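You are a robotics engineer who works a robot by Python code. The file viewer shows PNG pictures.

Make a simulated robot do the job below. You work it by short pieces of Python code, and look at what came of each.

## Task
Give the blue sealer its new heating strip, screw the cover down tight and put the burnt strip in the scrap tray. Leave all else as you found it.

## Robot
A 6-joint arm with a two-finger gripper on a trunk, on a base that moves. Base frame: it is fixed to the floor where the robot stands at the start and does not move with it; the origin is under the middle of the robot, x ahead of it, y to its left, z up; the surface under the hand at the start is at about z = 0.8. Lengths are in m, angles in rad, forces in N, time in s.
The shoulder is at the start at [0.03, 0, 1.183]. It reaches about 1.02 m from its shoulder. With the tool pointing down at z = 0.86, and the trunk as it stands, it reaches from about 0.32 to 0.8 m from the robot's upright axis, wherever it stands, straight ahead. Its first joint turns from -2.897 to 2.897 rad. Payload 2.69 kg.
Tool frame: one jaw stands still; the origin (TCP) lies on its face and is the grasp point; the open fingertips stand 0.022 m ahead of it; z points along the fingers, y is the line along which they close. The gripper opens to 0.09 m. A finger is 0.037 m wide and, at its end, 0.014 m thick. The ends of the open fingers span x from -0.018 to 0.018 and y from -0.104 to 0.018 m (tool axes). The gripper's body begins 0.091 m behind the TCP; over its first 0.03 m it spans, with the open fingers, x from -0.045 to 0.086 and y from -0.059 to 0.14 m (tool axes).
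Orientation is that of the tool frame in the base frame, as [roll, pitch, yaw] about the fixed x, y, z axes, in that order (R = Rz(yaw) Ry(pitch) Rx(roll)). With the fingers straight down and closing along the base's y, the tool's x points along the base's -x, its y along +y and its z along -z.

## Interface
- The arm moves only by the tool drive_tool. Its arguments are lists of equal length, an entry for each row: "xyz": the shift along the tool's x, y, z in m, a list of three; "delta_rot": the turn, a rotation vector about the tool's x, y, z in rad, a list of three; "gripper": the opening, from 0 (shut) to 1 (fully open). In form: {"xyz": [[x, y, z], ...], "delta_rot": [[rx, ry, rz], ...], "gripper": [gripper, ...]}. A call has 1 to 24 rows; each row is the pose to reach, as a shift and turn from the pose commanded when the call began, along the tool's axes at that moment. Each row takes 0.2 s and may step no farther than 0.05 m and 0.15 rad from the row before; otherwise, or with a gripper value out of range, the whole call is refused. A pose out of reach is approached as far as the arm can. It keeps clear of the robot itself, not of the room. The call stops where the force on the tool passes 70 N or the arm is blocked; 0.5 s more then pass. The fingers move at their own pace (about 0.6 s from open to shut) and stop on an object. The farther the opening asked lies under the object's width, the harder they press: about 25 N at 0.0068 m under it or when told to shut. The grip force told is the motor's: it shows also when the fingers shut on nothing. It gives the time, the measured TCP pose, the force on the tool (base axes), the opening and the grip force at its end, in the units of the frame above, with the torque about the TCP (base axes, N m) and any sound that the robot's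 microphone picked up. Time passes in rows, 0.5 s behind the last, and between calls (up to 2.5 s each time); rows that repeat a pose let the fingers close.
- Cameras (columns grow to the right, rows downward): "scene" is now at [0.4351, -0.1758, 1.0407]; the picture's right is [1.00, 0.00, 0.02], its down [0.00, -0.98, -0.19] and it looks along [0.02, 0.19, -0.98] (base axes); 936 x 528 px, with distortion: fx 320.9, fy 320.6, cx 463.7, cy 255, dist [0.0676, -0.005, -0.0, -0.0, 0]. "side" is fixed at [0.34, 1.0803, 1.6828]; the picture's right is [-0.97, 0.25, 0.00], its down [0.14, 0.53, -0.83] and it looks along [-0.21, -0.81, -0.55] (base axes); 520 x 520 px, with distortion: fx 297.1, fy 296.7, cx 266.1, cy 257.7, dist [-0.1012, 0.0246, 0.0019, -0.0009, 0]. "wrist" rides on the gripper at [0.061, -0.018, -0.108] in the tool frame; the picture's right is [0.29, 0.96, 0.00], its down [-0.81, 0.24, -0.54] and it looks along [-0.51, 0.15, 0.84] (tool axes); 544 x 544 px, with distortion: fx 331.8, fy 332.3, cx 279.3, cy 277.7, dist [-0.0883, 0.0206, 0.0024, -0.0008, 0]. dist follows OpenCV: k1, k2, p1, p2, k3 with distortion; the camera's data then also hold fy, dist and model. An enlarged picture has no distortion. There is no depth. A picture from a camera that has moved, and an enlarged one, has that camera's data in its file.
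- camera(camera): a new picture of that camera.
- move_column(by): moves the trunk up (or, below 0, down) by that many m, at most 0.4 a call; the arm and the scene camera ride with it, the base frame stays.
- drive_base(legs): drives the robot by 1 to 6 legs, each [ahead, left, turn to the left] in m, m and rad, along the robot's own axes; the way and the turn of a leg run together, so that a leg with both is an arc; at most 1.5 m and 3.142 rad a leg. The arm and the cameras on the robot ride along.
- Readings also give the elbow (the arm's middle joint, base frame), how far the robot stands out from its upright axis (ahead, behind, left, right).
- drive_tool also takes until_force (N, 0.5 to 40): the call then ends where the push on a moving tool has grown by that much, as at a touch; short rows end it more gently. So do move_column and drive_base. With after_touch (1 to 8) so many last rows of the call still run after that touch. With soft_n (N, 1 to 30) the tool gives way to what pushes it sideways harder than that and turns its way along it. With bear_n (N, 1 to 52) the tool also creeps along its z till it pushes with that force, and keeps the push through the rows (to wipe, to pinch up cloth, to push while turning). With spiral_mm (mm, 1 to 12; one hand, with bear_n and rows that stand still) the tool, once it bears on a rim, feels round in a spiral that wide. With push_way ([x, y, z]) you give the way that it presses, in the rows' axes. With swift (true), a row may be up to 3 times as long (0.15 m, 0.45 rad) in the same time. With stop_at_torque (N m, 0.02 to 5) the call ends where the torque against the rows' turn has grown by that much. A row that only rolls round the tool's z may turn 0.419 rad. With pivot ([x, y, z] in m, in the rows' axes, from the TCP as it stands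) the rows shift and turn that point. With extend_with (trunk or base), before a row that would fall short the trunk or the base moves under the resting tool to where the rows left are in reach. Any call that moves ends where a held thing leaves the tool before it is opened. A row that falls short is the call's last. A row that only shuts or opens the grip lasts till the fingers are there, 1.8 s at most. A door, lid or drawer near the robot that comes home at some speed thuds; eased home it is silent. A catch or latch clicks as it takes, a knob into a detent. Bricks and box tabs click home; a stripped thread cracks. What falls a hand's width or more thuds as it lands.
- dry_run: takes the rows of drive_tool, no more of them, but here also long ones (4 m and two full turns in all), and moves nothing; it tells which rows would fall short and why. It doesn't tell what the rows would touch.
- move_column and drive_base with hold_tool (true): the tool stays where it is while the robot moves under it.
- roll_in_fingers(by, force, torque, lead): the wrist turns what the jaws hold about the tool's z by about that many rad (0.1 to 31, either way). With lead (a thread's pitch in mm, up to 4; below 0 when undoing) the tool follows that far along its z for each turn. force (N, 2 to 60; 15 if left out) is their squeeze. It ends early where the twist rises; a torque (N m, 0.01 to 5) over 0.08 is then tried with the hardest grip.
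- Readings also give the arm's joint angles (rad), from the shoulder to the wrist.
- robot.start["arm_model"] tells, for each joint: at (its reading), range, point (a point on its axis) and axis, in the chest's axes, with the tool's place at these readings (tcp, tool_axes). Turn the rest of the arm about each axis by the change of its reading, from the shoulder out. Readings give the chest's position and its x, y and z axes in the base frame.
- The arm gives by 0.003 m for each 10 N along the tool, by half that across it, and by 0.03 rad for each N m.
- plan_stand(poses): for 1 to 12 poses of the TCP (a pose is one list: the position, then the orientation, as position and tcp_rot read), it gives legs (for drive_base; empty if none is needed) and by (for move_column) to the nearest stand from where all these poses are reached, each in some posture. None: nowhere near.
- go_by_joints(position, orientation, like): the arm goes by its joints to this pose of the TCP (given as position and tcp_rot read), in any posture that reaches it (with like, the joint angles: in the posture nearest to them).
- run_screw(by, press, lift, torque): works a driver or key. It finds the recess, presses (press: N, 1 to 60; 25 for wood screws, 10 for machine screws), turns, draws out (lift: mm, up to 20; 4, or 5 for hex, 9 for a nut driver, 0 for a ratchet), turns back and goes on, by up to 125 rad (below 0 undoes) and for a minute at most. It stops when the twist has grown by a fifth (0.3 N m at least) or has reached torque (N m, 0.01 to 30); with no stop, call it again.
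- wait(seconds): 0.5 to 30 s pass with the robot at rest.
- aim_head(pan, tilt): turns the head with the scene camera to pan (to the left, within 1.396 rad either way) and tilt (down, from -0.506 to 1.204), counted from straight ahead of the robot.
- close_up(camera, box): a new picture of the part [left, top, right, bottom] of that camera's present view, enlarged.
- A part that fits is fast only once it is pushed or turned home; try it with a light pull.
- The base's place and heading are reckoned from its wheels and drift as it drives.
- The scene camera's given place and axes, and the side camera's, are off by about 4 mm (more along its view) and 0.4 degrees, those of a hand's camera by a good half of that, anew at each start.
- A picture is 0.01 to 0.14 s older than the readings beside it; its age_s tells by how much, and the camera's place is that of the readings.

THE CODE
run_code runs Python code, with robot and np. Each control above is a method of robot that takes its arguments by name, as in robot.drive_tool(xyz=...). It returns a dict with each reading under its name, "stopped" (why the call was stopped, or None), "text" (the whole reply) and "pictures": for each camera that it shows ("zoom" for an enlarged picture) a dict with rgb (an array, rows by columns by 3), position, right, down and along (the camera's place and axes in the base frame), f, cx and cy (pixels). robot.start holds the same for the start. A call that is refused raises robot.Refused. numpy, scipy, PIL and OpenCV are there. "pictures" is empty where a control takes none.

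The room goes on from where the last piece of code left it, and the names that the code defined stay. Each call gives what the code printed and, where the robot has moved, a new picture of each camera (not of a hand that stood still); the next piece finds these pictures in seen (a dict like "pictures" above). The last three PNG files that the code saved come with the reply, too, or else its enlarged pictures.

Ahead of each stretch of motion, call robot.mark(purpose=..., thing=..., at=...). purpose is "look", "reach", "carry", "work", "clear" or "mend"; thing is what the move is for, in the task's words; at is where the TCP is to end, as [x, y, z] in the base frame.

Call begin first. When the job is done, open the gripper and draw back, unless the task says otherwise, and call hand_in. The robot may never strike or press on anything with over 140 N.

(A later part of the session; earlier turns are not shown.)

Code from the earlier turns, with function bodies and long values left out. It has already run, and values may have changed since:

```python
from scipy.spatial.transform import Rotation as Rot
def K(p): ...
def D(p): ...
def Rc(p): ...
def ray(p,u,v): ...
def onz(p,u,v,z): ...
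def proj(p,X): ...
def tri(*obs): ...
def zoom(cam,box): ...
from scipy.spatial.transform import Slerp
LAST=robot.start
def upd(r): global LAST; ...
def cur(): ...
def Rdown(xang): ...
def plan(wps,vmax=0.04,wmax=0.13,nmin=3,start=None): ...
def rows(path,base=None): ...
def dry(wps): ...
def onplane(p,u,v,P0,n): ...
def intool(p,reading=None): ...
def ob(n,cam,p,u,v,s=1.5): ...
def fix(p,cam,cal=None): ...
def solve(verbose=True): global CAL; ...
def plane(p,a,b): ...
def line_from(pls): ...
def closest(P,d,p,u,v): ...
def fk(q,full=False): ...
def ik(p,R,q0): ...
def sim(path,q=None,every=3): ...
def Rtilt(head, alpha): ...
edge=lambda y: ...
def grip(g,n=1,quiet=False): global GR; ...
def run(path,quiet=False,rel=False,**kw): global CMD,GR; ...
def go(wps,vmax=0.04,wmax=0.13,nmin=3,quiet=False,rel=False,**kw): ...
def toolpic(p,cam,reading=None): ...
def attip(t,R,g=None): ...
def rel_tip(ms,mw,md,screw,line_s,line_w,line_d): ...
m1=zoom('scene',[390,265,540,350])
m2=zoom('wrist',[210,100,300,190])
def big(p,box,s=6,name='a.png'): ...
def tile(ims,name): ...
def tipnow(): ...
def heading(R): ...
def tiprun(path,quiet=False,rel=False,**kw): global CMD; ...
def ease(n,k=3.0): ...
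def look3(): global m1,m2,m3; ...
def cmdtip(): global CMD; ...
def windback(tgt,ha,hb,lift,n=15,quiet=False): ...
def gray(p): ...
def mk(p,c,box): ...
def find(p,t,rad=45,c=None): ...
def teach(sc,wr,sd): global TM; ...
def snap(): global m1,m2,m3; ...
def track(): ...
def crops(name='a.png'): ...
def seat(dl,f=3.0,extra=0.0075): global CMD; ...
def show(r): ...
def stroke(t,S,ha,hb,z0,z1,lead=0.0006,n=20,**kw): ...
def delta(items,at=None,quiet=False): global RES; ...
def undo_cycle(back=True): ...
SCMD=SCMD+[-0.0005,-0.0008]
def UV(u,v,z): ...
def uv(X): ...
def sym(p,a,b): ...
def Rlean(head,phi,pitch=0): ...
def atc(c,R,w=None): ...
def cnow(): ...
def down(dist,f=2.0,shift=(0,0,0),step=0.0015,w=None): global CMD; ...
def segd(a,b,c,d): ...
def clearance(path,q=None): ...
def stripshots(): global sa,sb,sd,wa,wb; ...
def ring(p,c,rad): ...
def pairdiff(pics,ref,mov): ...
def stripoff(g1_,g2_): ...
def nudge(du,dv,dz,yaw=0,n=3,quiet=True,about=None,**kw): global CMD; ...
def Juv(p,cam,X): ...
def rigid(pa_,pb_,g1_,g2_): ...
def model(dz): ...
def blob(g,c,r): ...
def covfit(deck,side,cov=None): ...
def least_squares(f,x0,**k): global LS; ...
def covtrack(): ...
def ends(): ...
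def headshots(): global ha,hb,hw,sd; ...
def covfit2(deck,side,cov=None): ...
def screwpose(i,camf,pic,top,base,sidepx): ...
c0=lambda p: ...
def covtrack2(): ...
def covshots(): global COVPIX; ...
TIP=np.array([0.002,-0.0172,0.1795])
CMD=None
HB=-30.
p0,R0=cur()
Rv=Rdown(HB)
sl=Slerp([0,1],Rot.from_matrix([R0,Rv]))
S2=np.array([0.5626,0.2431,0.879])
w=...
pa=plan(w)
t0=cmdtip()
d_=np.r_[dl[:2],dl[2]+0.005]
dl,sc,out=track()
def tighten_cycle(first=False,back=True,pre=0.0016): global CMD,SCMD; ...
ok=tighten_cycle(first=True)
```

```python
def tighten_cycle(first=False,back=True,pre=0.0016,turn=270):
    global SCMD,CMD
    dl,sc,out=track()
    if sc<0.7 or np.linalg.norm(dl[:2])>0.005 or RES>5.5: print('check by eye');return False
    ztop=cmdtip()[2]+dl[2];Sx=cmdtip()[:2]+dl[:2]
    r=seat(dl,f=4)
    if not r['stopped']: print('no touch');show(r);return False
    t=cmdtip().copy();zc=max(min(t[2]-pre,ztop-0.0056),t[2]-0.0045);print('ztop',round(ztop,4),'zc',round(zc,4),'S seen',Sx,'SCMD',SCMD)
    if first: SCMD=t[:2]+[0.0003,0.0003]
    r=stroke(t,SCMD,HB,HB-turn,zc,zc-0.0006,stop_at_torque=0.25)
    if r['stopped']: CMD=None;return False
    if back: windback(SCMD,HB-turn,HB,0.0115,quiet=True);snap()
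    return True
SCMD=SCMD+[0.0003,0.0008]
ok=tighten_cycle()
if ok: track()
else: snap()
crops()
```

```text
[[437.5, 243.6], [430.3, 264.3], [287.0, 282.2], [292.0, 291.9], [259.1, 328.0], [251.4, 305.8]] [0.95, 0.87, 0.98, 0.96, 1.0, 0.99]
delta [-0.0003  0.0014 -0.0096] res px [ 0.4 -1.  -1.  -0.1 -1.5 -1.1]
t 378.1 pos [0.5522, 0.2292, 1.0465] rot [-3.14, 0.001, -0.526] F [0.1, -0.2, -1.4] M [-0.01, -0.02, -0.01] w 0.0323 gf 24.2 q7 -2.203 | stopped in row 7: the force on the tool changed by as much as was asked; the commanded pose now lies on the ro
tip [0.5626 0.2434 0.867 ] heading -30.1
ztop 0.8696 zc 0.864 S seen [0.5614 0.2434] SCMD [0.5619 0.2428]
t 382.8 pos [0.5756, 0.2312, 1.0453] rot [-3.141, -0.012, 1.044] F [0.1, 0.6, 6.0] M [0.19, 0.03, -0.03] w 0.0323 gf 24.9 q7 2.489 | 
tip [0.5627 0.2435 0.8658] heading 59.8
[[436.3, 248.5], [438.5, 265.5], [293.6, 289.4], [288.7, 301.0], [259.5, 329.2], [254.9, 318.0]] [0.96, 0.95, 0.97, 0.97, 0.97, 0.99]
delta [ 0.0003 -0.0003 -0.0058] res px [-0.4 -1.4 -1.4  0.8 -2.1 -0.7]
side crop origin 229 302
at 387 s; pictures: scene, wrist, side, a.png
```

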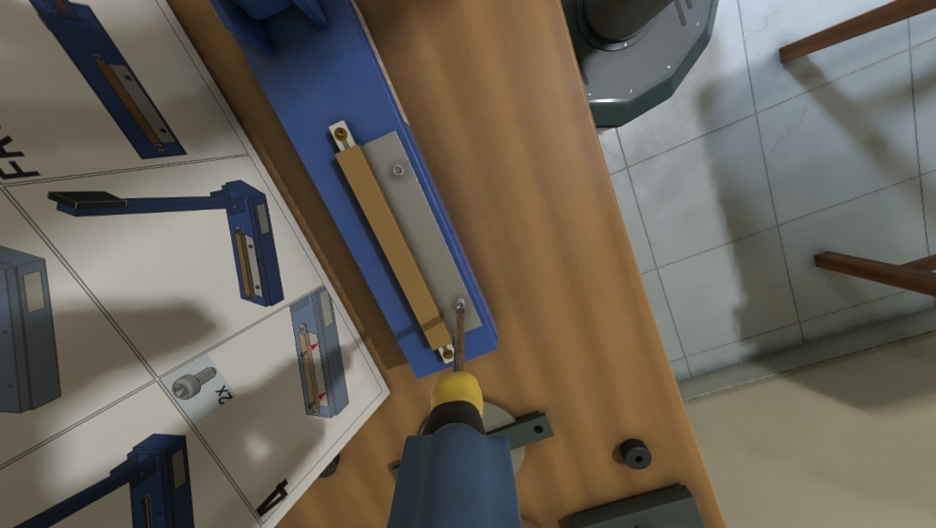

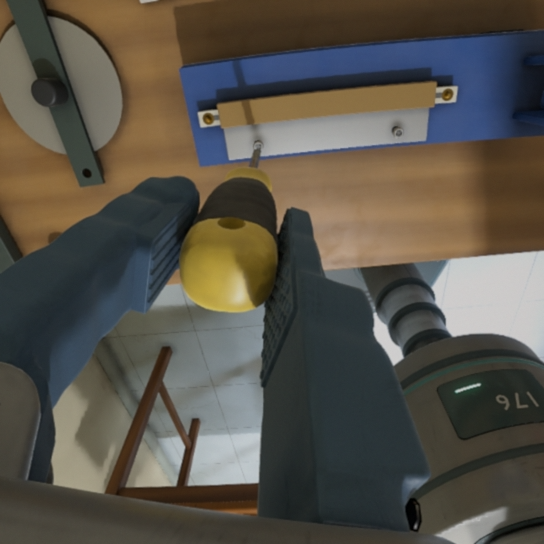

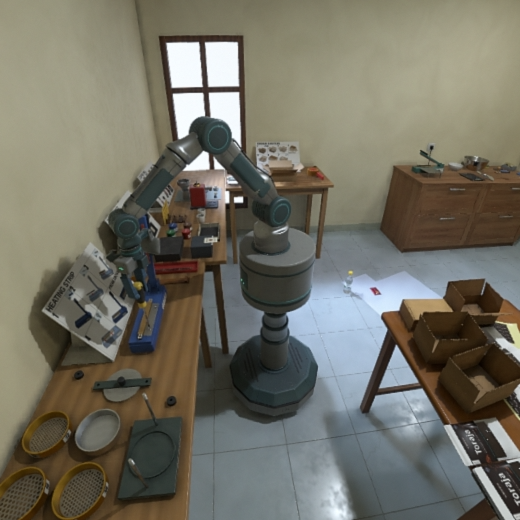

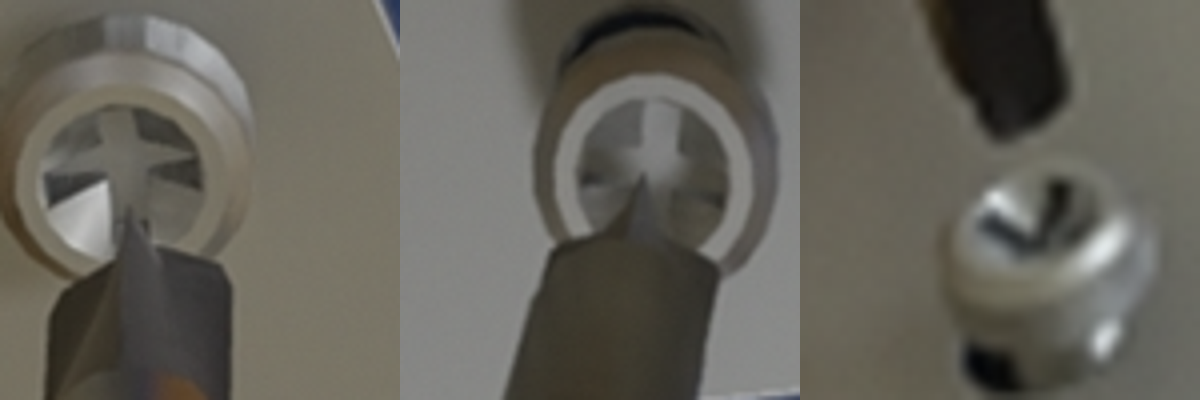

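```python
for i in range(5):
    ok=tighten_cycle()
    if not ok: break
if ok: track()
else: snap()
crops()
```

```text
[[436.3, 248.5], [438.5, 265.5], [293.6, 289.4], [288.7, 301.0], [259.5, 329.2], [254.9, 318.0]] [0.96, 0.95, 0.97, 0.97, 0.97, 0.99]
delta [ 0.0003 -0.0003 -0.0058] res px [-0.4 -1.4 -1.4  0.8 -2.1 -0.7]
t 388.9 pos [0.5525, 0.2286, 1.0474] rot [-3.141, -0.003, -0.522] F [0.8, -0.4, -0.4] M [0.02, -0.07, -0.01] w 0.0323 gf 24.8 q7 -2.203 | stopped in row 7: the force on the tool changed by as much as was asked; the commanded pose now lies on the ro
tip [0.5633 0.2423 0.8679] heading -29.9
ztop 0.8691 zc 0.8635 S seen [0.5623 0.2425] SCMD [0.5619 0.2428]
t 393.6 pos [0.5767, 0.2335, 1.0456] rot [-3.141, -0.003, 1.046] F [-0.3, 0.1, 10.2] M [0.05, 0.14, 0.01] w 0.0323 gf 24.6 q7 2.499 | 
tip [0.563  0.2444 0.8661] heading 59.9
[[438.8, 247.9], [436.5, 262.9], [300.8, 299.3], [291.3, 299.1], [259.9, 330.8], [253.3, 327.0]] [0.96, 0.98, 0.85, 0.94, 0.71, 0.94]
delta [-0.0008 -0.0009 -0.0027] res px [ 0.1 -1.4 -1.3  0.4 -2.4 -0.9]
t 399.8 pos [0.552, 0.2291, 1.0458] rot [-3.139, -0.001, -0.527] F [0.5, -0.1, -1.3] M [-0.03, -0.06, 0.0] w 0.0323 gf 24.5 q7 -2.204 | stopped in row 7: the force on the tool changed by as much as was asked; the commanded pose now lies on the ro
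tip [0.5628 0.2433 0.8663] heading -30.2
ztop 0.8717 zc 0.8647 S seen [0.5611 0.2419] SCMD [0.5619 0.2428]
t 404.3 pos [0.5771, 0.2323, 1.045] rot [-3.136, -0.005, 1.044] F [-0.2, 1.1, 1.4] M [0.12, 0.12, -0.03] w 0.0323 gf 24.9 q7 2.492 | 
tip [0.5628 0.244  0.8656] heading 59.8
[[446.6, 245.7], [441.8, 264.4], [291.6, 297.2], [288.4, 304.7], [260.0, 331.6], [252.8, 317.6]] [0.94, 0.89, 0.95, 0.96, 0.95, 0.99]
delta [-0.0004  0.0002 -0.0068] res px [-0.8 -1.7 -1.9  1.2 -2.2 -0.9]
t 410.3 pos [0.5529, 0.2295, 1.045] rot [-3.139, 0.002, -0.52] F [0.5, 0.1, -0.5] M [-0.02, 0.03, -0.01] w 0.0323 gf 24.7 q7 -2.211 | stopped in row 7: the force on the tool changed by as much as was asked; the commanded pose now lies on the ro
tip [0.5631 0.244  0.8655] heading -29.8
ztop 0.8688 zc 0.8632 S seen [0.5615 0.2431] SCMD [0.5619 0.2428]
t 414.9 pos [0.5772, 0.2342, 1.0435] rot [-3.135, -0.001, 1.048] F [0.4, 0.1, 1.4] M [0.1, 0.12, -0.01] w 0.0319 gf 24.7 q7 2.489 | 
tip [0.5624 0.2453 0.8641] heading 60.0
[[441.1, 244.4], [438.6, 262.7], [294.8, 293.4], [290.6, 302.3], [260.4, 332.8], [253.7, 319.8]] [0.93, 0.92, 0.95, 0.96, 0.95, 1.0]
delta [-0.0002 -0.     -0.0064] res px [-0.7 -1.8 -1.9  1.  -2.2 -1. ]
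t 420.9 pos [0.5519, 0.2293, 1.0444] rot [-3.135, -0.003, -0.52] F [0.9, 0.4, -2.2] M [0.07, -0.05, -0.02] w 0.032 gf 24.7 q7 -2.208 | stopped in row 7: the force on the tool changed by as much as was asked; the commanded pose now lies on the ro
tip [0.5632 0.244  0.865 ] heading -29.8
ztop 0.8677 zc 0.8621 S seen [0.5617 0.2428] SCMD [0.5619 0.2428]
t 425.6 pos [0.5773, 0.2341, 1.0433] rot [-3.138, 0.004, 1.049] F [-0.7, 0.1, 7.0] M [0.01, 0.27, 0.01] w 0.032 gf 24.4 q7 2.494 | 
tip [0.5625 0.2441 0.8639] heading 60.1
[[441.2, 257.4], [435.2, 263.8], [288.4, 295.6], [291.5, 299.8], [260.7, 333.9], [256.3, 323.6]] [0.9, 0.92, 0.94, 0.98, 0.95, 0.99]
delta [-0.0002  0.0009 -0.0042] res px [-1.  -1.4 -1.5  1.2 -1.6 -0.5]
t 431.5 pos [0.5532, 0.2309, 1.0451] rot [3.139, -0.005, -0.523] F [0.3, -0.6, -0.9] M [-0.1, 0.03, 0.05] w 0.032 gf 24.7 q7 -2.196 | stopped in row 7: the force on the tool changed by as much as was asked; the commanded pose now lies on the ro
tip [0.5641 0.244  0.8656] heading -30.0
ztop 0.8688 zc 0.8632 S seen [0.5617 0.2438] SCMD [0.5619 0.2428]
t 436.1 pos [0.5768, 0.2325, 1.0431] rot [-3.137, -0.007, 1.047] F [-1.2, 1.2, 2.4] M [0.15, 0.27, 0.01] w 0.032 gf 24.5 q7 2.489 | 
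tip [0.5628 0.2443 0.8637] heading 60.0
[[436.1, 240.5], [441.1, 262.8], [297.3, 287.7], [290.1, 302.7], [261.0, 334.9], [256.1, 321.3]] [0.91, 0.89, 0.94, 0.97, 0.96, 0.99]
delta [ 0.0005 -0.0006 -0.0071] res px [-0.1 -1.5 -1.5  0.5 -2.  -1.1]
side crop origin 231 307
at 440 s; pictures: scene, wrist, side, a.png
```

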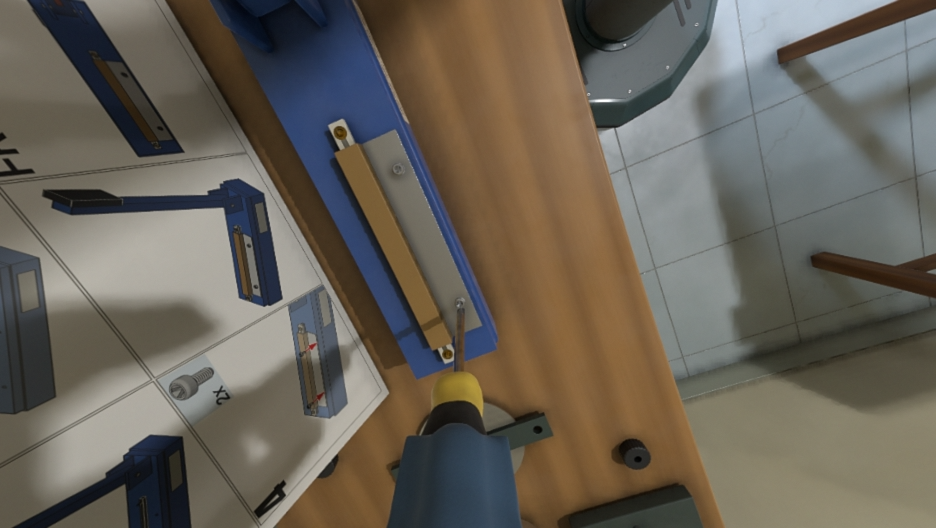

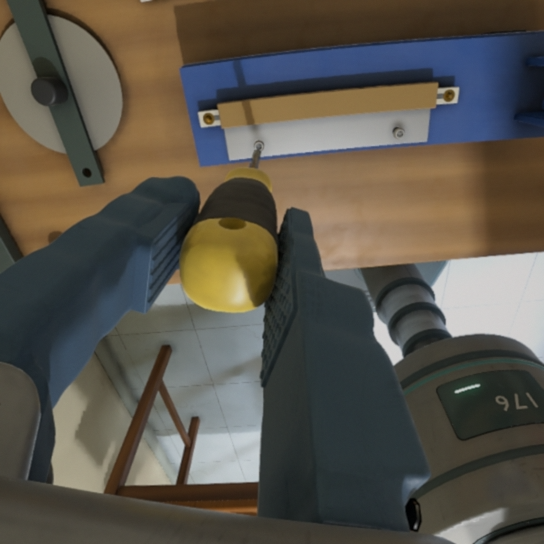

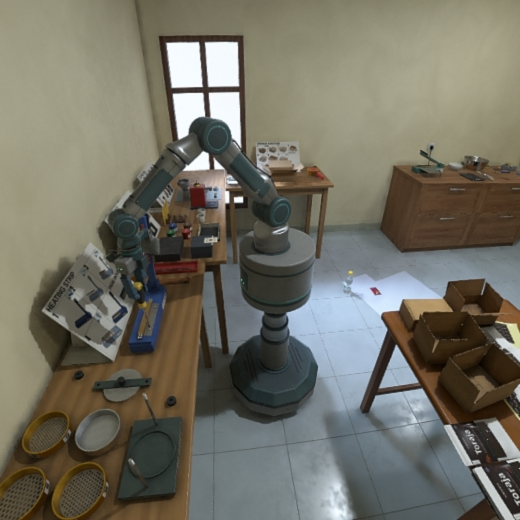

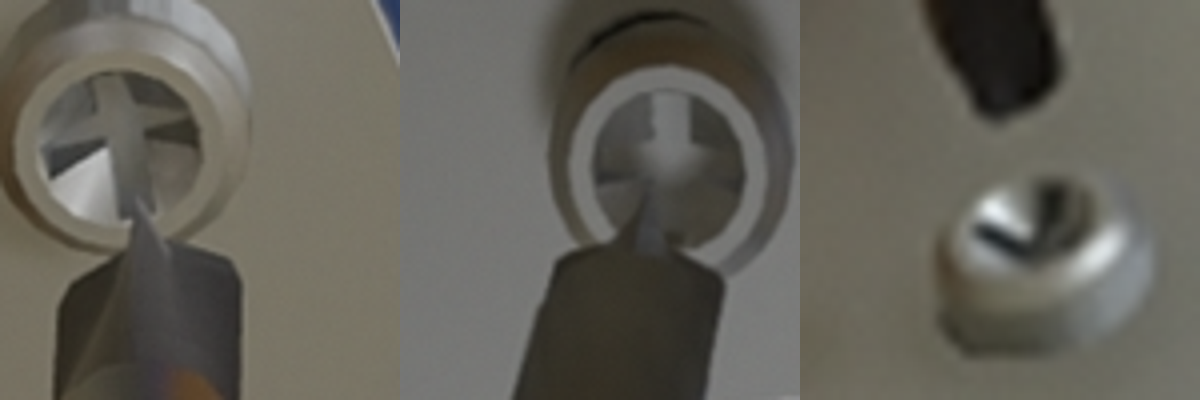

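```python
def twist():
    p,R=cur();a=R[:,2];M=np.array(LAST['torque'])-np.cross(R@np.r_[TIP[:2],0],LAST['ft_force']);return -M@a
def snug(maxturn=290,bear=14,tq=0.25,step=7.0):
    global CMD
    dl,sc,out=track()
    if sc<0.7 or np.linalg.norm(dl[:2])>0.005 or RES>5.5: print('check by eye');return None
    r=seat(dl,f=4);t=cmdtip().copy();h=HB;z=t[2]-0.003;first=True
    while HB-h<maxturn-1:
        pa=[(np.r_[t[:2],z],Rdown(h))]*2 if first else []
        for i in range(24-len(pa)):
            if HB-h>=maxturn-1: break
            h-=step;k=min(1,(i+1)/4) if first else 1;pa.append((np.r_[t[:2]*(1-k)+SCMD*k,z],Rdown(h)))
        r=tiprun(pa,bear_n=bear,stop_at_torque=tq);first=False;print('twist',round(twist(),3))
        if r['stopped']:
            R=Rdown(heading(cur()[1]));CMD=(np.r_[SCMD,z]-R@TIP,R);return True
    return False
ok=snug();print(ok);snap();crops()
```

```text
[[436.1, 240.5], [441.1, 262.8], [297.3, 287.7], [290.1, 302.7], [261.0, 334.9], [256.1, 321.3]] [0.91, 0.89, 0.94, 0.97, 0.96, 0.99]
delta [ 0.0005 -0.0006 -0.0071] res px [-0.1 -1.5 -1.5  0.5 -2.  -1.1]
t 442.1 pos [0.5521, 0.2277, 1.0424] rot [-3.136, -0.003, -0.524] F [0.2, 0.1, -0.3] M [0.04, -0.06, -0.01] w 0.032 gf 24.5 q7 -2.206 | stopped in row 7: the force on the tool changed by as much as was asked; the commanded pose now lies on the ro
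tip [0.5634 0.2422 0.863 ] heading -30.0
t 447.7 pos [0.5649, 0.2609, 1.043] rot [-3.133, 0.001, 3.07] F [-0.5, -1.2, 12.4] M [-0.33, 0.15, -0.05] w 0.032 gf 24.1 q7 0.534 | 
tip [0.5617 0.2423 0.8637] heading 175.9
twist -0.044
t 450.7 pos [0.5783, 0.2501, 1.0417] rot [-3.134, 0.001, 2.049] F [-0.2, -0.6, -1.3] M [0.01, -0.04, -0.03] w 0.032 gf 24.1 q7 1.52 | stopped in row 9: the torque grew by the amount asked; the commanded pose is now the measured one
tip [0.561  0.2432 0.8623] heading 117.4
twist -0.039
True
side crop origin 242 325
at 451 s; pictures: scene, wrist, side, a.png
```

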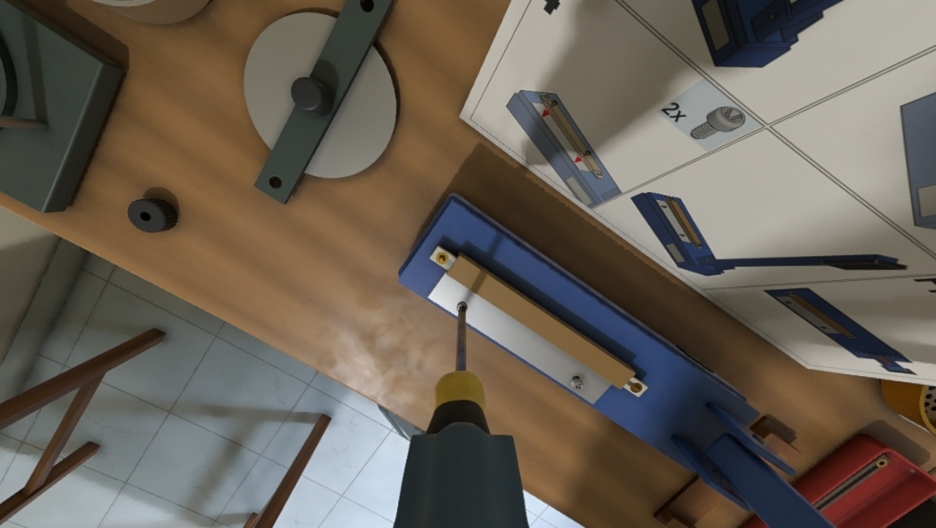

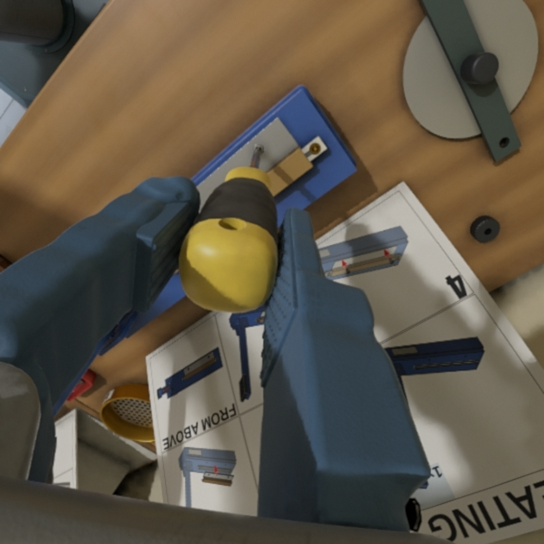

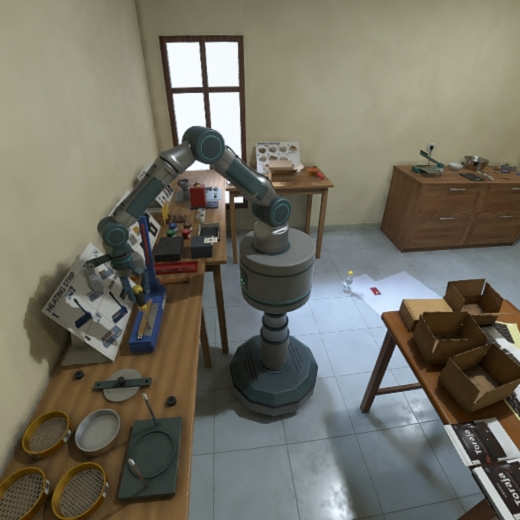

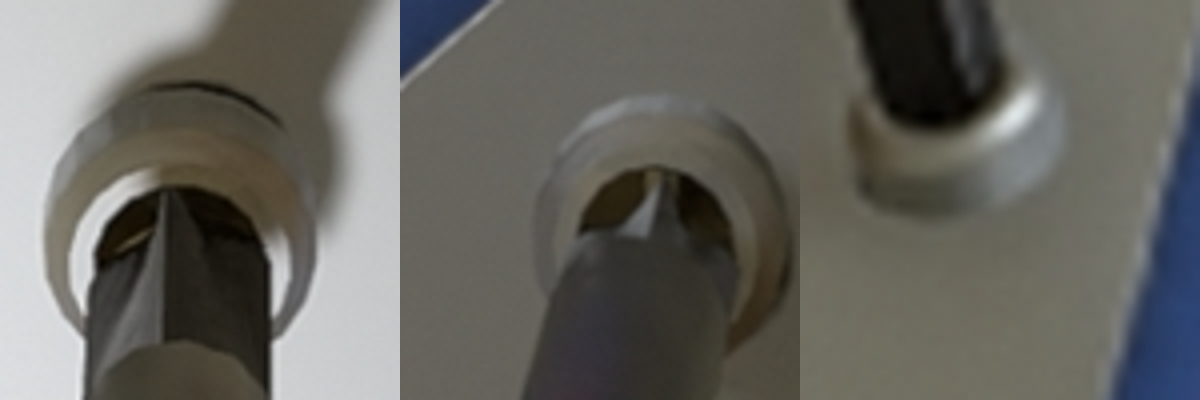

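```python
def nip(goal=0.5,bear=18,maxdeg=40):
    global CMD
    CMD=None;t=cmdtip().copy();R0=CMD[1];t[2]-=0.004;a=0;log=[]
    Rz=lambda d:R0@Rot.from_euler('z',d,degrees=True).as_matrix()
    r=tiprun([(t+[0,0,.002],R0),(t,R0),(t,R0),(t,Rz(2)),(t,Rz(4))],bear_n=bear,quiet=True);a=4
    while True:
        tw=twist();log.append(tw);print(a,'twist',round(tw,3),'F',LAST['ft_force'],'tip z',tipnow()[2].round(4),'w',LAST['gripper_width'],[l for l in r['text'].split('\n') if 'sound' in l or 'heard' in l],r['stopped'])
        if tw>=goal or a>=maxdeg or r['stopped'] or (max(log)>0.25 and tw<max(log)-0.08): break
        r=tiprun([(t,Rz(a+1.5)),(t,Rz(a+3))],bear_n=bear,quiet=True);a+=3
    return log
log=nip();print(LAST['text']);snap();crops()
```

```text
4 twist 0.269 F [0.8, 0.2, 17.6] tip z 0.8626 w 0.032 [] None
7 twist 0.232 F [-0.4, -0.6, 16.5] tip z 0.8627 w 0.032 [] None
10 twist 0.301 F [-0.6, -0.6, 16.7] tip z 0.8631 w 0.032 [] None
13 twist 0.326 F [-1.0, -0.4, 15.4] tip z 0.863 w 0.032 [] None
16 twist 0.308 F [0.0, -0.7, 16.2] tip z 0.8629 w 0.032 [] None
19 twist 0.371 F [0.3, 0.1, 17.1] tip z 0.8626 w 0.032 [] None
22 twist 0.399 F [-0.6, -1.2, 18.1] tip z 0.8623 w 0.032 [] None
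25 twist 0.424 F [-0.1, 0.2, 15.6] tip z 0.8635 w 0.032 [] None
28 twist 0.488 F [-0.1, -0.1, 16.9] tip z 0.8635 w 0.032 [] None
31 twist 0.447 F [0.5, -0.2, 16.4] tip z 0.8632 w 0.032 [] None
34 twist 0.496 F [0.0, 0.4, 18.1] tip z 0.8636 w 0.032 [] None
37 twist 0.542 F [0.8, 0.5, 17.4] tip z 0.8618 w 0.032 [] None
clock: 460.8
position: [0.5806, 0.2393, 1.0411]
tcp_rot: [-3.132, -0.002, 1.426]
ft_force: [0.8, 0.5, 17.4]
torque: [0.07, 0.25, 0.53]
gripper_width: 0.032
grip_force: 24.1
joint angles: [-0.407, 0.656, 0.0, 1.574, 0.009, 0.916, 2.119]
elbow: [0.2846, 0.1087, 1.4793]
joints allow a turn about the tool's z of: [0.873, -5.061]
trunk travel left (down, up): [-0.251, 0.289]
robot x, y, heading: [0.0009, 0.004, 0.0]
stands out: [0.706, 0.27, 0.327, 0.27]
chest position: [0.0022, 0.001, 1.1824]
chest axes: [[1.0, 0.0, -0.0018], [0.0, 1.0, -0.0007], [0.0018, 0.0007, 1.0]]
head pan, tilt: [0.0, 0.248]
side crop origin 239 329
at 461 s; pictures: scene, wrist, side, a.png
```

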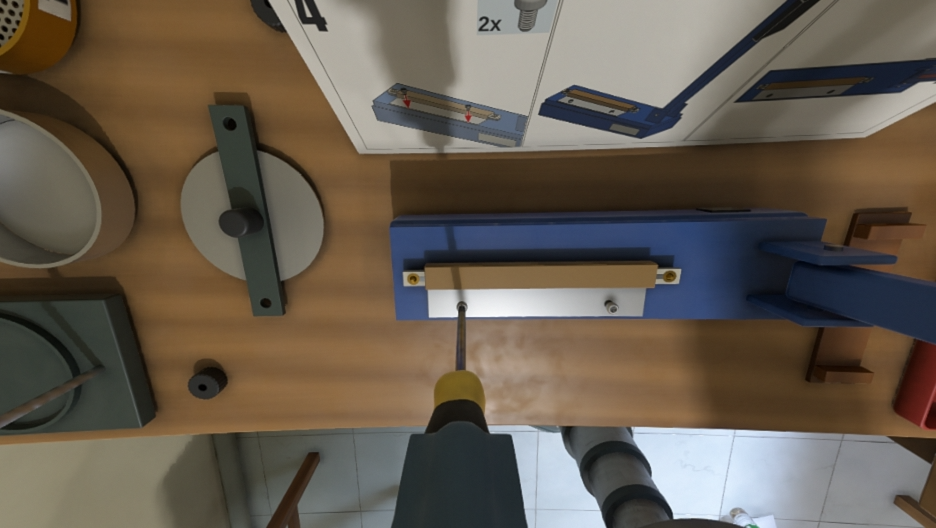

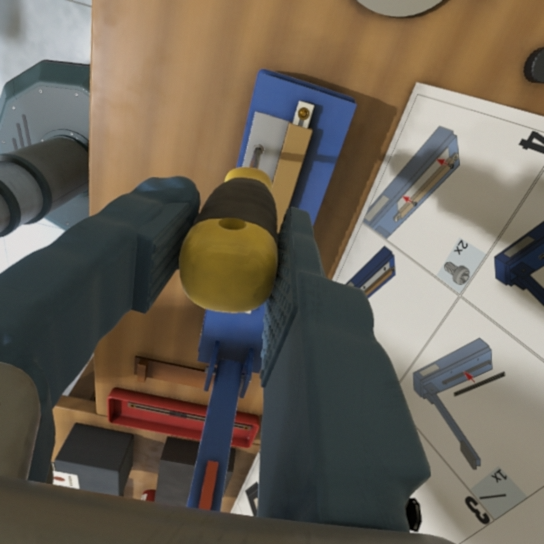

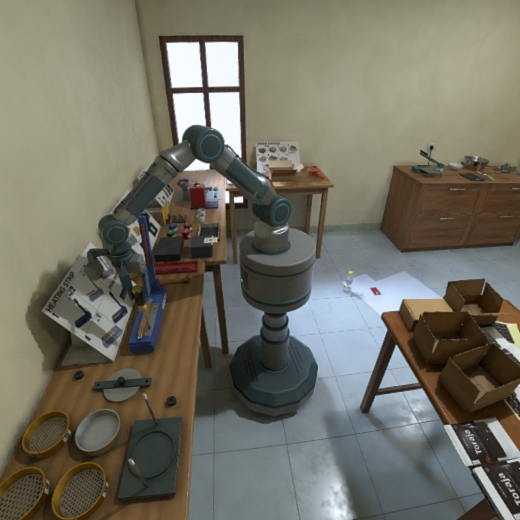

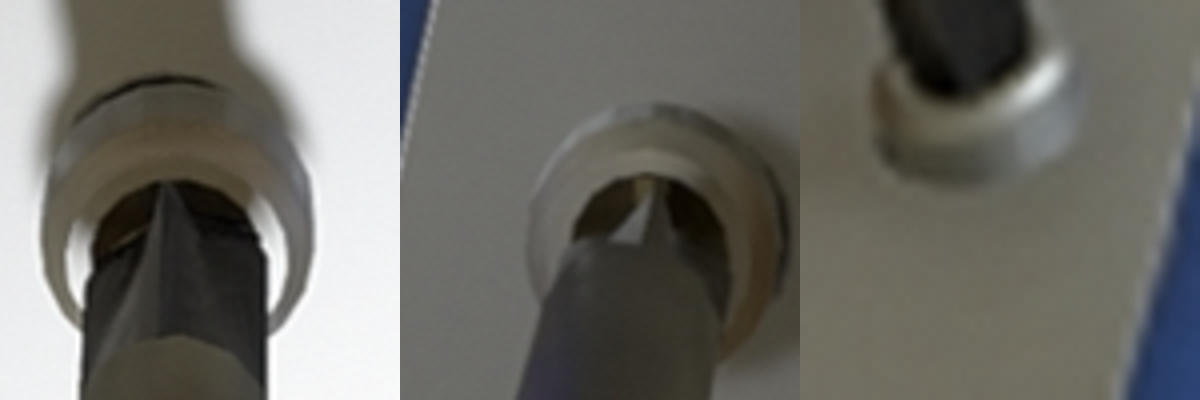

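```python
t0=cmdtip().copy();h0=heading(CMD[1])-360
print(t0,tipnow(),h0,heading(cur()[1])-360)
S1=np.array([0.5460,0.1242])
pa=[(t0+[0,0,0.002],Rdown(h0+2)),(t0+[0,0,0.008],Rdown(h0+2.5)),(t0+[0,0,0.017],Rdown(h0+2.5)),(np.r_[t0[:2],0.884],Rdown(h0+4))]
ss=ease(16)
for i,s in enumerate(ss):
    z=0.888 if i<13 else [0.887,0.884,0.881][i-13]
    s2=min(1,s*1.06)
    pa.append((np.r_[t0[:2]+(S1-t0[:2])*s2,z],Rdown(h0+4+(HB-h0-4)*s)))
pa.append((np.r_[S1,0.878],Rdown(HB)))
for t,R in pa: print(t.round(4),round(heading(R),1))
print(clearance([attip(t,R,0.0) for t,R in pa]))
```

```text
[0.561  0.2432 0.8583] [0.5622 0.2444 0.8618] -279.6011652922604 -278.29566879138173
[0.561  0.2432 0.8603] 82.4
[0.561  0.2432 0.8663] 82.9
[0.561  0.2432 0.8753] 82.9
[0.561  0.2432 0.884 ] 84.4
[0.5606 0.2402 0.888 ] 90.2
[0.5598 0.2342 0.888 ] 101.9
[0.5587 0.2252 0.888 ] 119.5
[0.5576 0.2162 0.888 ] 137.0
[0.5564 0.2071 0.888 ] 154.6
[0.5553 0.1981 0.888 ] 172.1
[0.5542 0.1891 0.888 ] -170.3
[0.553  0.1801 0.888 ] -152.8
[0.5519 0.1711 0.888 ] -135.3
[0.5508 0.1621 0.888 ] -117.7
[0.5496 0.1531 0.888 ] -100.2
[0.5485 0.1441 0.888 ] -82.6
[0.5474 0.1351 0.888 ] -65.1
[0.5462 0.1261 0.887 ] -47.5
[0.546  0.1242 0.884 ] -35.8
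[0.546  0.1242 0.881 ] -30.0
[0.546  0.1242 0.878 ] -30.0
lever clearance {'forearm': (0.159, 20), 'wrist': (0.124, 20), 'body': (0.149, 20), 'head': (0.036, 20), 'neck': (0.09, 20), 'cam': (0.112, 16), 'finger': (0.097, 20)} max dq 0.33 q end [-0.21  0.47  0.    1.86  0.    0.81 -2.41]
[-0.2084  0.4736  0.      1.8616  0.0034  0.8067 -2.412 ]
at 461 s; pictures: none, as the robot has not moved
```

```python
robot.mark(purpose='reach',thing='cover screw at the hinge side, with the screwdriver',at=attip(np.r_[S1,0.878],Rdown(HB))[0].tolist())
r=tiprun(pa,swift=True)
snap();crops()
```

```text
t 465.5 pos [0.5358, 0.1104, 1.0537] rot [-3.14, -0.003, -0.524] F [1.0, -0.2, -0.6] M [0.0, 0.0, 0.02] w 0.032 gf 24.6 q7 -2.405 | 
tip [0.5467 0.1243 0.8742] heading -30.0
side crop origin 293 82
at 465 s; pictures: scene, wrist, side, a.png
```

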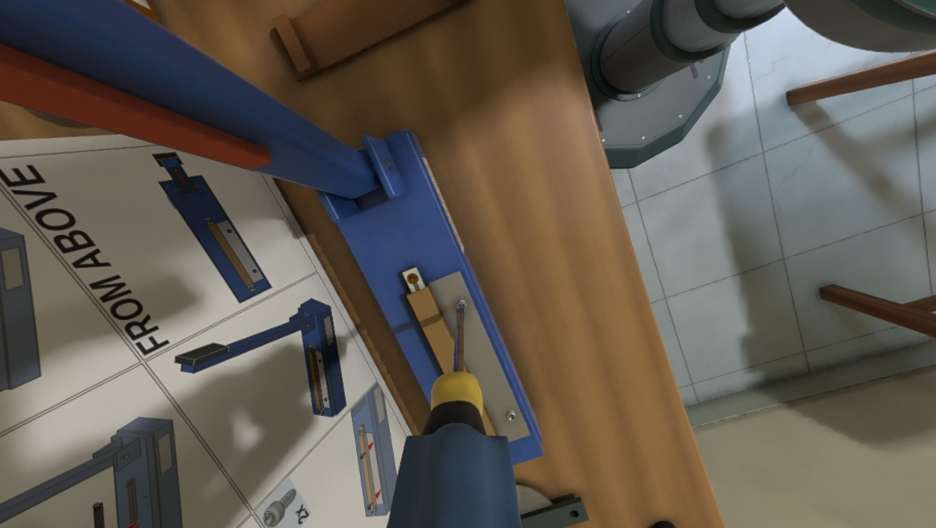

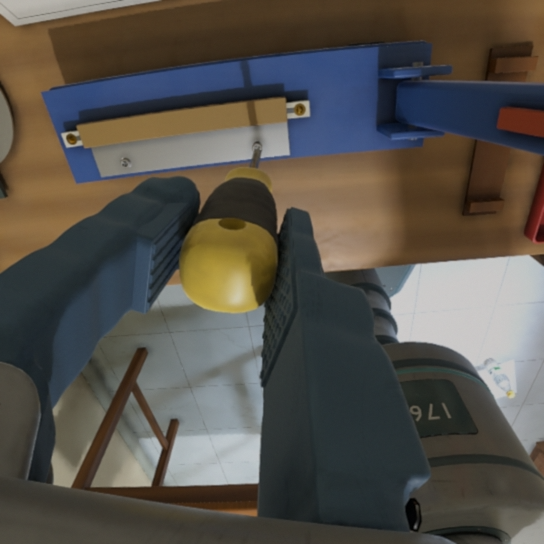

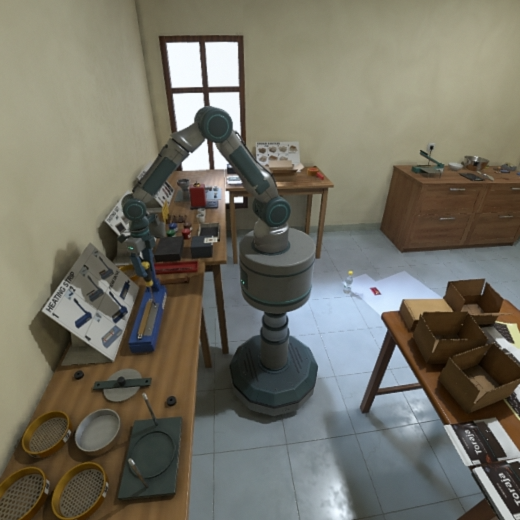

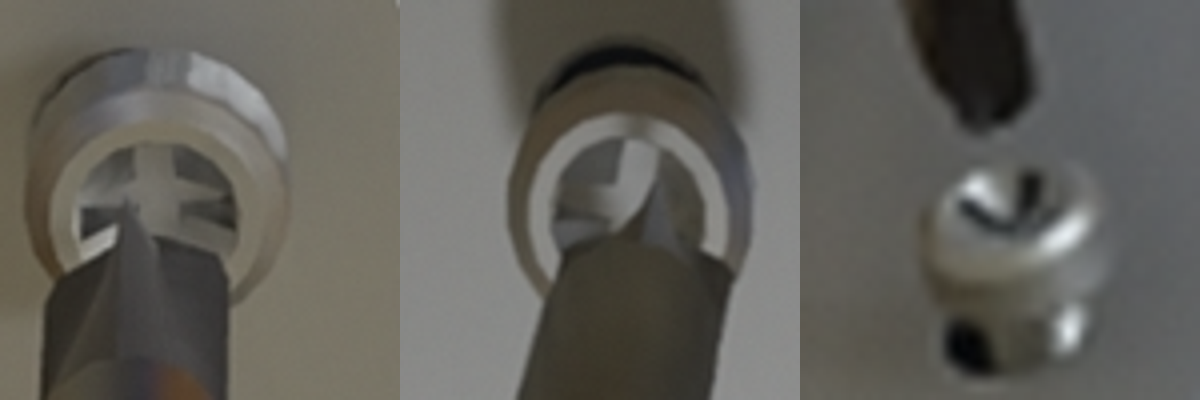

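```python
CMD=(np.r_[CMD[0][:2],LAST['position'][2]],CMD[1])
TMold=TM
print([ (a['c'],b['c']) for a,b in TM])
teach([(444.5,259.3),(438.7,264.8)],[(287.5,297),(293.5,299.8)],[(319.9,107.4),(315.9,97)])
print(track(),RES)
for p,(a,b) in zip((m1,m2),TMold): print(find(p,a),find(p,b))
print(cmdtip(),tipnow())
```

```text
[(array([433.6, 252. ]), array([429.5, 264. ])), (array([291. , 286.3]), array([292.3, 291.8])), (array([259.1, 328. ]), array([253.5, 316.1]))]
[[444.5, 259.3], [438.7, 264.8], [287.5, 297.0], [293.5, 299.8], [319.9, 107.4], [315.9, 97.0]] [1.0, 1.0, 1.0, 1.0, 1.0, 1.0]
delta [-0.0002  0.0012 -0.0043] res px [ 0.2 -0.7 -0.6  0.1 -1.5 -0.6]
(array([-0.0002,  0.0012, -0.0043]), 1.0, [[444.5, 259.3], [438.7, 264.8], [287.5, 297.0], [293.5, 299.8], [319.9, 107.4], [315.9, 97.0]]) 1.5111480709888405
(array([444.6259, 257.1624]), 0.91) (array([437.6651, 263.2878]), 0.95)
(array([287.4995, 299.0988]), 0.94) (array([291.3759, 302.298 ]), 0.96)
[0.546  0.1242 0.8742] [0.5467 0.1243 0.8742]
at 465 s; pictures: none, as the robot has not moved
```

```python
SCMD=np.array([0.5460,0.1250])
robot.mark(purpose='work',thing='cover screw at the hinge side: screw it down',at=attip(np.r_[SCMD,0.865],Rdown(HB))[0].tolist())
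print(tighten_cycle())
crops();track()
```

```text
[[444.5, 259.3], [438.7, 264.8], [287.5, 297.0], [293.5, 299.8], [319.9, 107.4], [315.9, 97.0]] [1.0, 1.0, 1.0, 1.0, 1.0, 1.0]
delta [-0.0002  0.0012 -0.0043] res px [ 0.2 -0.7 -0.6  0.1 -1.5 -0.6]
t 467.3 pos [0.5359, 0.1109, 1.0474] rot [-3.14, -0.003, -0.524] F [-0.8, 1.0, -0.8] M [0.01, 0.04, 0.01] w 0.032 gf 24.2 q7 -2.4 | stopped in row 6: the force on the tool changed by as much as was asked; the commanded pose now lies on the ro
tip [0.5468 0.1248 0.8679] heading -30.0
ztop 0.8699 zc 0.8643 S seen [0.5458 0.1254] SCMD [0.546 0.125]
t 471.9 pos [0.5609, 0.1127, 1.0457] rot [-3.136, -0.004, 1.048] F [-0.7, -0.2, 8.3] M [0.03, 0.2, 0.04] w 0.032 gf 24.4 q7 2.295 | 
tip [0.5465 0.1241 0.8663] heading 60.0
True
side crop origin 287 78
[[435.2, 255.8], [437.2, 265.3], [286.9, 283.4], [294.6, 296.9], [320.1, 108.7], [318.1, 92.9]] [0.87, 0.91, 0.95, 0.9, 0.97, 0.97]
delta [ 0.001   0.0012 -0.0067] res px [ 1.1 -0.4 -0.2 -0.7 -1.2 -0.9]
at 476 s; pictures: scene, wrist, side, a.png
```

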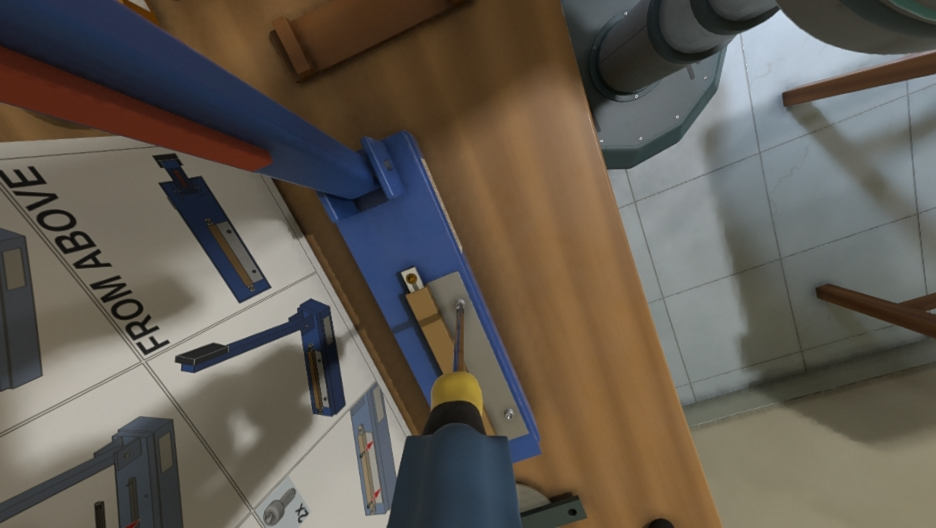

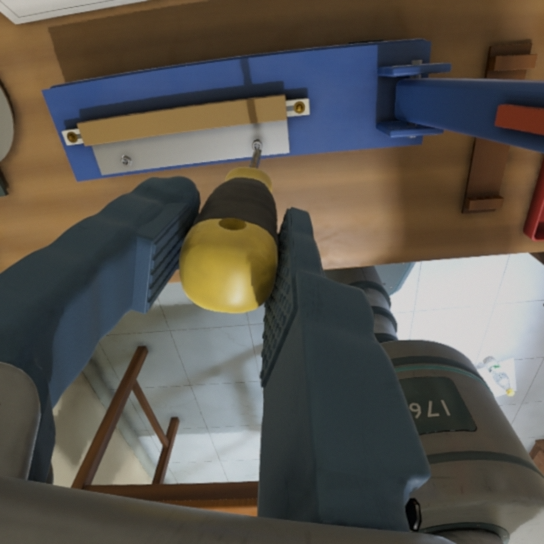

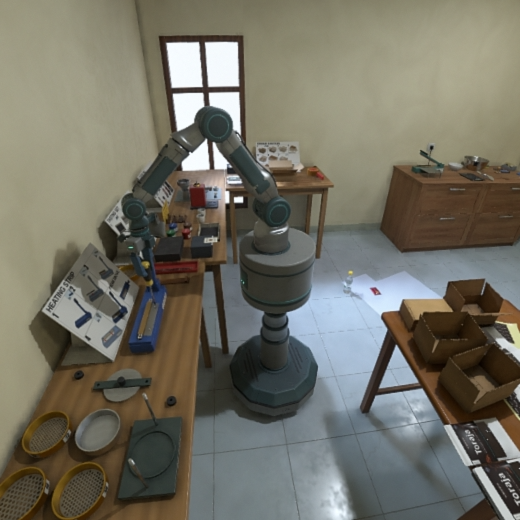

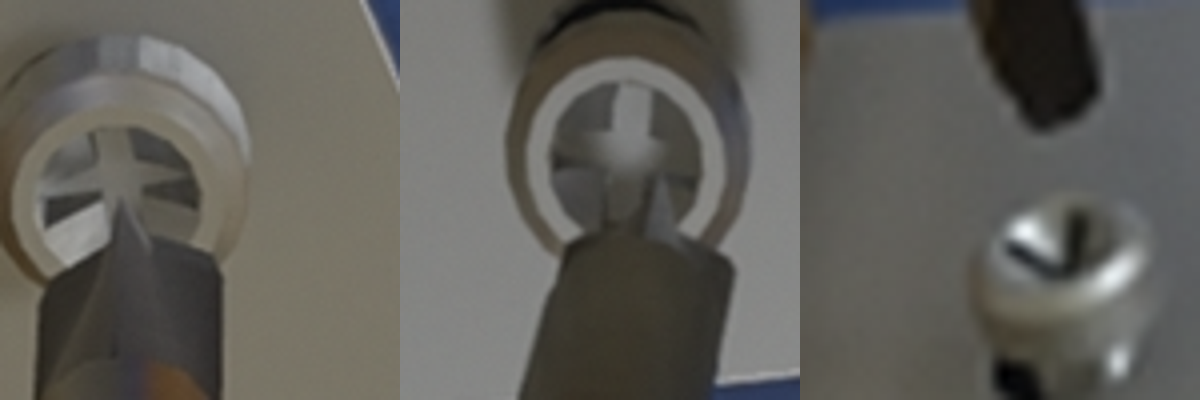

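```python
vprev=108.7
for k in range(5):
    ok=tighten_cycle()
    if not ok: print('stop',k);break
    dl,sc,out=track();print('== cycle',k,'side v',out[4])
    if out[4][1]-vprev<0.4: print('no progress');break
    vprev=out[4][1]
snap();crops();track()
```

```text
[[435.2, 255.8], [437.2, 265.3], [286.9, 283.4], [294.6, 296.9], [320.1, 108.7], [318.1, 92.9]] [0.87, 0.91, 0.95, 0.9, 0.97, 0.97]
delta [ 0.001   0.0012 -0.0067] res px [ 1.1 -0.4 -0.2 -0.7 -1.2 -0.9]
t 477.7 pos [0.5381, 0.1104, 1.0469] rot [-3.137, 0.0, -0.517] F [0.0, -0.6, -0.7] M [-0.12, 0.02, -0.01] w 0.032 gf 24.3 q7 -2.417 | stopped in row 7: the force on the tool changed by as much as was asked; the commanded pose now lies on the ro
tip [0.5487 0.1251 0.8675] heading -29.6
ztop 0.8685 zc 0.8629 S seen [0.547  0.1262] SCMD [0.546 0.125]
t 482.3 pos [0.5598, 0.1138, 1.0441] rot [-3.141, -0.006, 1.05] F [-0.8, -1.3, 7.5] M [-0.12, 0.12, -0.02] w 0.032 gf 24.3 q7 2.292 | 
tip [0.5463 0.1251 0.8646] heading 60.2
[[442.7, 255.4], [439.8, 263.2], [292.5, 297.1], [295.5, 301.9], [320.1, 110.0], [316.8, 100.6]] [0.9, 0.97, 0.96, 0.94, 0.95, 0.98]
delta [-0.      0.0007 -0.0042] res px [ 0.1 -0.6 -0.5  0.1 -1.1 -0.5]
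== cycle 0 side v [320.1, 110.0]
[[442.7, 255.4], [439.8, 263.2], [292.5, 297.1], [295.5, 301.9], [320.1, 110.0], [316.8, 100.6]] [0.9, 0.97, 0.96, 0.94, 0.95, 0.98]
delta [-0.      0.0007 -0.0042] res px [ 0.1 -0.6 -0.5  0.1 -1.1 -0.5]
t 488.2 pos [0.5359, 0.1122, 1.0481] rot [-3.14, 0.001, -0.526] F [-0.5, -1.2, 1.3] M [0.01, 0.02, -0.01] w 0.032 gf 24.2 q7 -2.403 | stopped in row 6: the force on the tool changed by as much as was asked; the commanded pose now lies on the ro
tip [0.5463 0.1264 0.8686] heading -30.1
ztop 0.8696 zc 0.8641 S seen [0.546  0.1257] SCMD [0.546 0.125]
t 492.8 pos [0.5613, 0.1125, 1.0475] rot [-3.134, -0.006, 1.049] F [-0.1, 0.3, 8.1] M [0.1, 0.18, -0.03] w 0.032 gf 24.2 q7 2.29 | 
tip [0.5467 0.1244 0.8682] heading 60.1
[[436.7, 252.9], [454.5, 266.0], [293.1, 289.4], [289.4, 314.2], [320.6, 110.8], [322.3, 99.6]] [0.86, 0.89, 0.89, 0.81, 0.93, 0.98]
delta [ 0.0022 -0.0008 -0.0055] res px [ 0.7 -0.8 -0.8 -0.5 -1.3 -1.3]
== cycle 1 side v [320.6, 110.8]
[[436.7, 252.9], [454.5, 266.0], [293.1, 289.4], [289.4, 314.2], [320.6, 110.8], [322.3, 99.6]] [0.86, 0.89, 0.89, 0.81, 0.93, 0.98]
delta [ 0.0022 -0.0008 -0.0055] res px [ 0.7 -0.8 -0.8 -0.5 -1.3 -1.3]
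t 498.8 pos [0.5391, 0.1095, 1.0439] rot [-3.135, -0.001, -0.525] F [0.8, -0.7, 0.1] M [-0.03, -0.04, 0.01] w 0.032 gf 23.7 q7 -2.414 | stopped in row 7: the force on the tool changed by as much as was asked; the commanded pose now lies on the ro
tip [0.5502 0.1243 0.8645] heading -30.1
ztop 0.8695 zc 0.8628 S seen [0.5482 0.1242] SCMD [0.546 0.125]
t 503.3 pos [0.5598, 0.1128, 1.0435] rot [-3.138, -0.003, 1.055] F [-1.1, 0.3, 4.0] M [0.11, 0.23, 0.02] w 0.032 gf 23.7 q7 2.292 | 
tip [0.5455 0.1238 0.8641] heading 60.4
[[442.3, 250.4], [437.4, 260.9], [293.0, 293.2], [297.4, 298.7], [320.8, 112.0], [316.7, 97.7]] [0.89, 0.95, 0.94, 0.97, 0.94, 0.99]
delta [-0.0001  0.0012 -0.0059] res px [ 0.5 -1.1 -1.2 -0.4 -1.  -1.6]
== cycle 2 side v [320.8, 112.0]
[[442.3, 250.4], [437.4, 260.9], [293.0, 293.2], [297.4, 298.7], [320.8, 112.0], [316.7, 97.7]] [0.89, 0.95, 0.94, 0.97, 0.94, 0.99]
delta [-0.0001  0.0012 -0.0059] res px [ 0.5 -1.1 -1.2 -0.4 -1.  -1.6]
t 509.4 pos [0.537, 0.1113, 1.0447] rot [-3.136, -0.004, -0.518] F [0.4, -0.5, -0.9] M [-0.07, -0.12, 0.0] w 0.032 gf 23.9 q7 -2.409 | stopped in row 7: the force on the tool changed by as much as was asked; the commanded pose now lies on the ro
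tip [0.5484 0.1258 0.8653] heading -29.7
ztop 0.8678 zc 0.8622 S seen [0.5459 0.1262] SCMD [0.546 0.125]
t 514.0 pos [0.5601, 0.1147, 1.0433] rot [-3.135, -0.004, 1.05] F [-0.3, -1.1, 8.7] M [0.11, 0.2, 0.01] w 0.032 gf 24.1 q7 2.292 | 
tip [0.5455 0.1262 0.8639] heading 60.2
[[440.0, 248.2], [440.6, 262.8], [294.5, 291.0], [294.7, 303.7], [321.1, 113.2], [317.8, 98.9]] [0.85, 0.96, 0.94, 0.97, 0.96, 0.99]
delta [ 0.0005  0.0005 -0.0066] res px [-0.4 -1.3 -1.5  0.5 -1.3 -1.1]
== cycle 3 side v [321.1, 113.2]
[[440.0, 248.2], [440.6, 262.8], [294.5, 291.0], [294.7, 303.7], [321.1, 113.2], [317.8, 98.9]] [0.85, 0.96, 0.94, 0.97, 0.96, 0.99]
delta [ 0.0005  0.0005 -0.0066] res px [-0.4 -1.3 -1.5  0.5 -1.3 -1.1]
t 520.0 pos [0.5359, 0.1123, 1.0436] rot [-3.135, -0.013, -0.522] F [2.4, 0.1, 1.1] M [-0.01, -0.1, 0.0] w 0.032 gf 23.7 q7 -2.4 | stopped in row 7: the force on the tool changed by as much as was asked; the commanded pose now lies on the ro
tip [0.5488 0.1261 0.8643] heading -29.9
ztop 0.8665 zc 0.8609 S seen [0.5465 0.1255] SCMD [0.546 0.125]
t 524.7 pos [0.5598, 0.1137, 1.0429] rot [-3.138, -0.004, 1.053] F [-0.6, 1.0, 7.5] M [0.04, 0.23, 0.01] w 0.032 gf 23.5 q7 2.295 | 
tip [0.5456 0.1249 0.8635] heading 60.3
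[[441.3, 258.3], [438.3, 262.9], [290.2, 294.5], [296.2, 298.9], [321.5, 114.1], [318.9, 103.7]] [0.88, 0.94, 0.92, 0.98, 0.94, 0.98]
delta [ 0.0002  0.0011 -0.0041] res px [ 0.7 -0.6 -0.5 -0.4 -1.  -1. ]
== cycle 4 side v [321.5, 114.1]
side crop origin 291 89
[[441.3, 258.3], [438.3, 262.9], [290.2, 294.5], [296.2, 298.9], [321.5, 114.1], [318.9, 103.7]] [0.88, 0.94, 0.92, 0.98, 0.94, 0.98]
delta [ 0.0002  0.0011 -0.0041] res px [ 0.7 -0.6 -0.5 -0.4 -1.  -1. ]
at 529 s; pictures: scene, wrist, side, a.png
```

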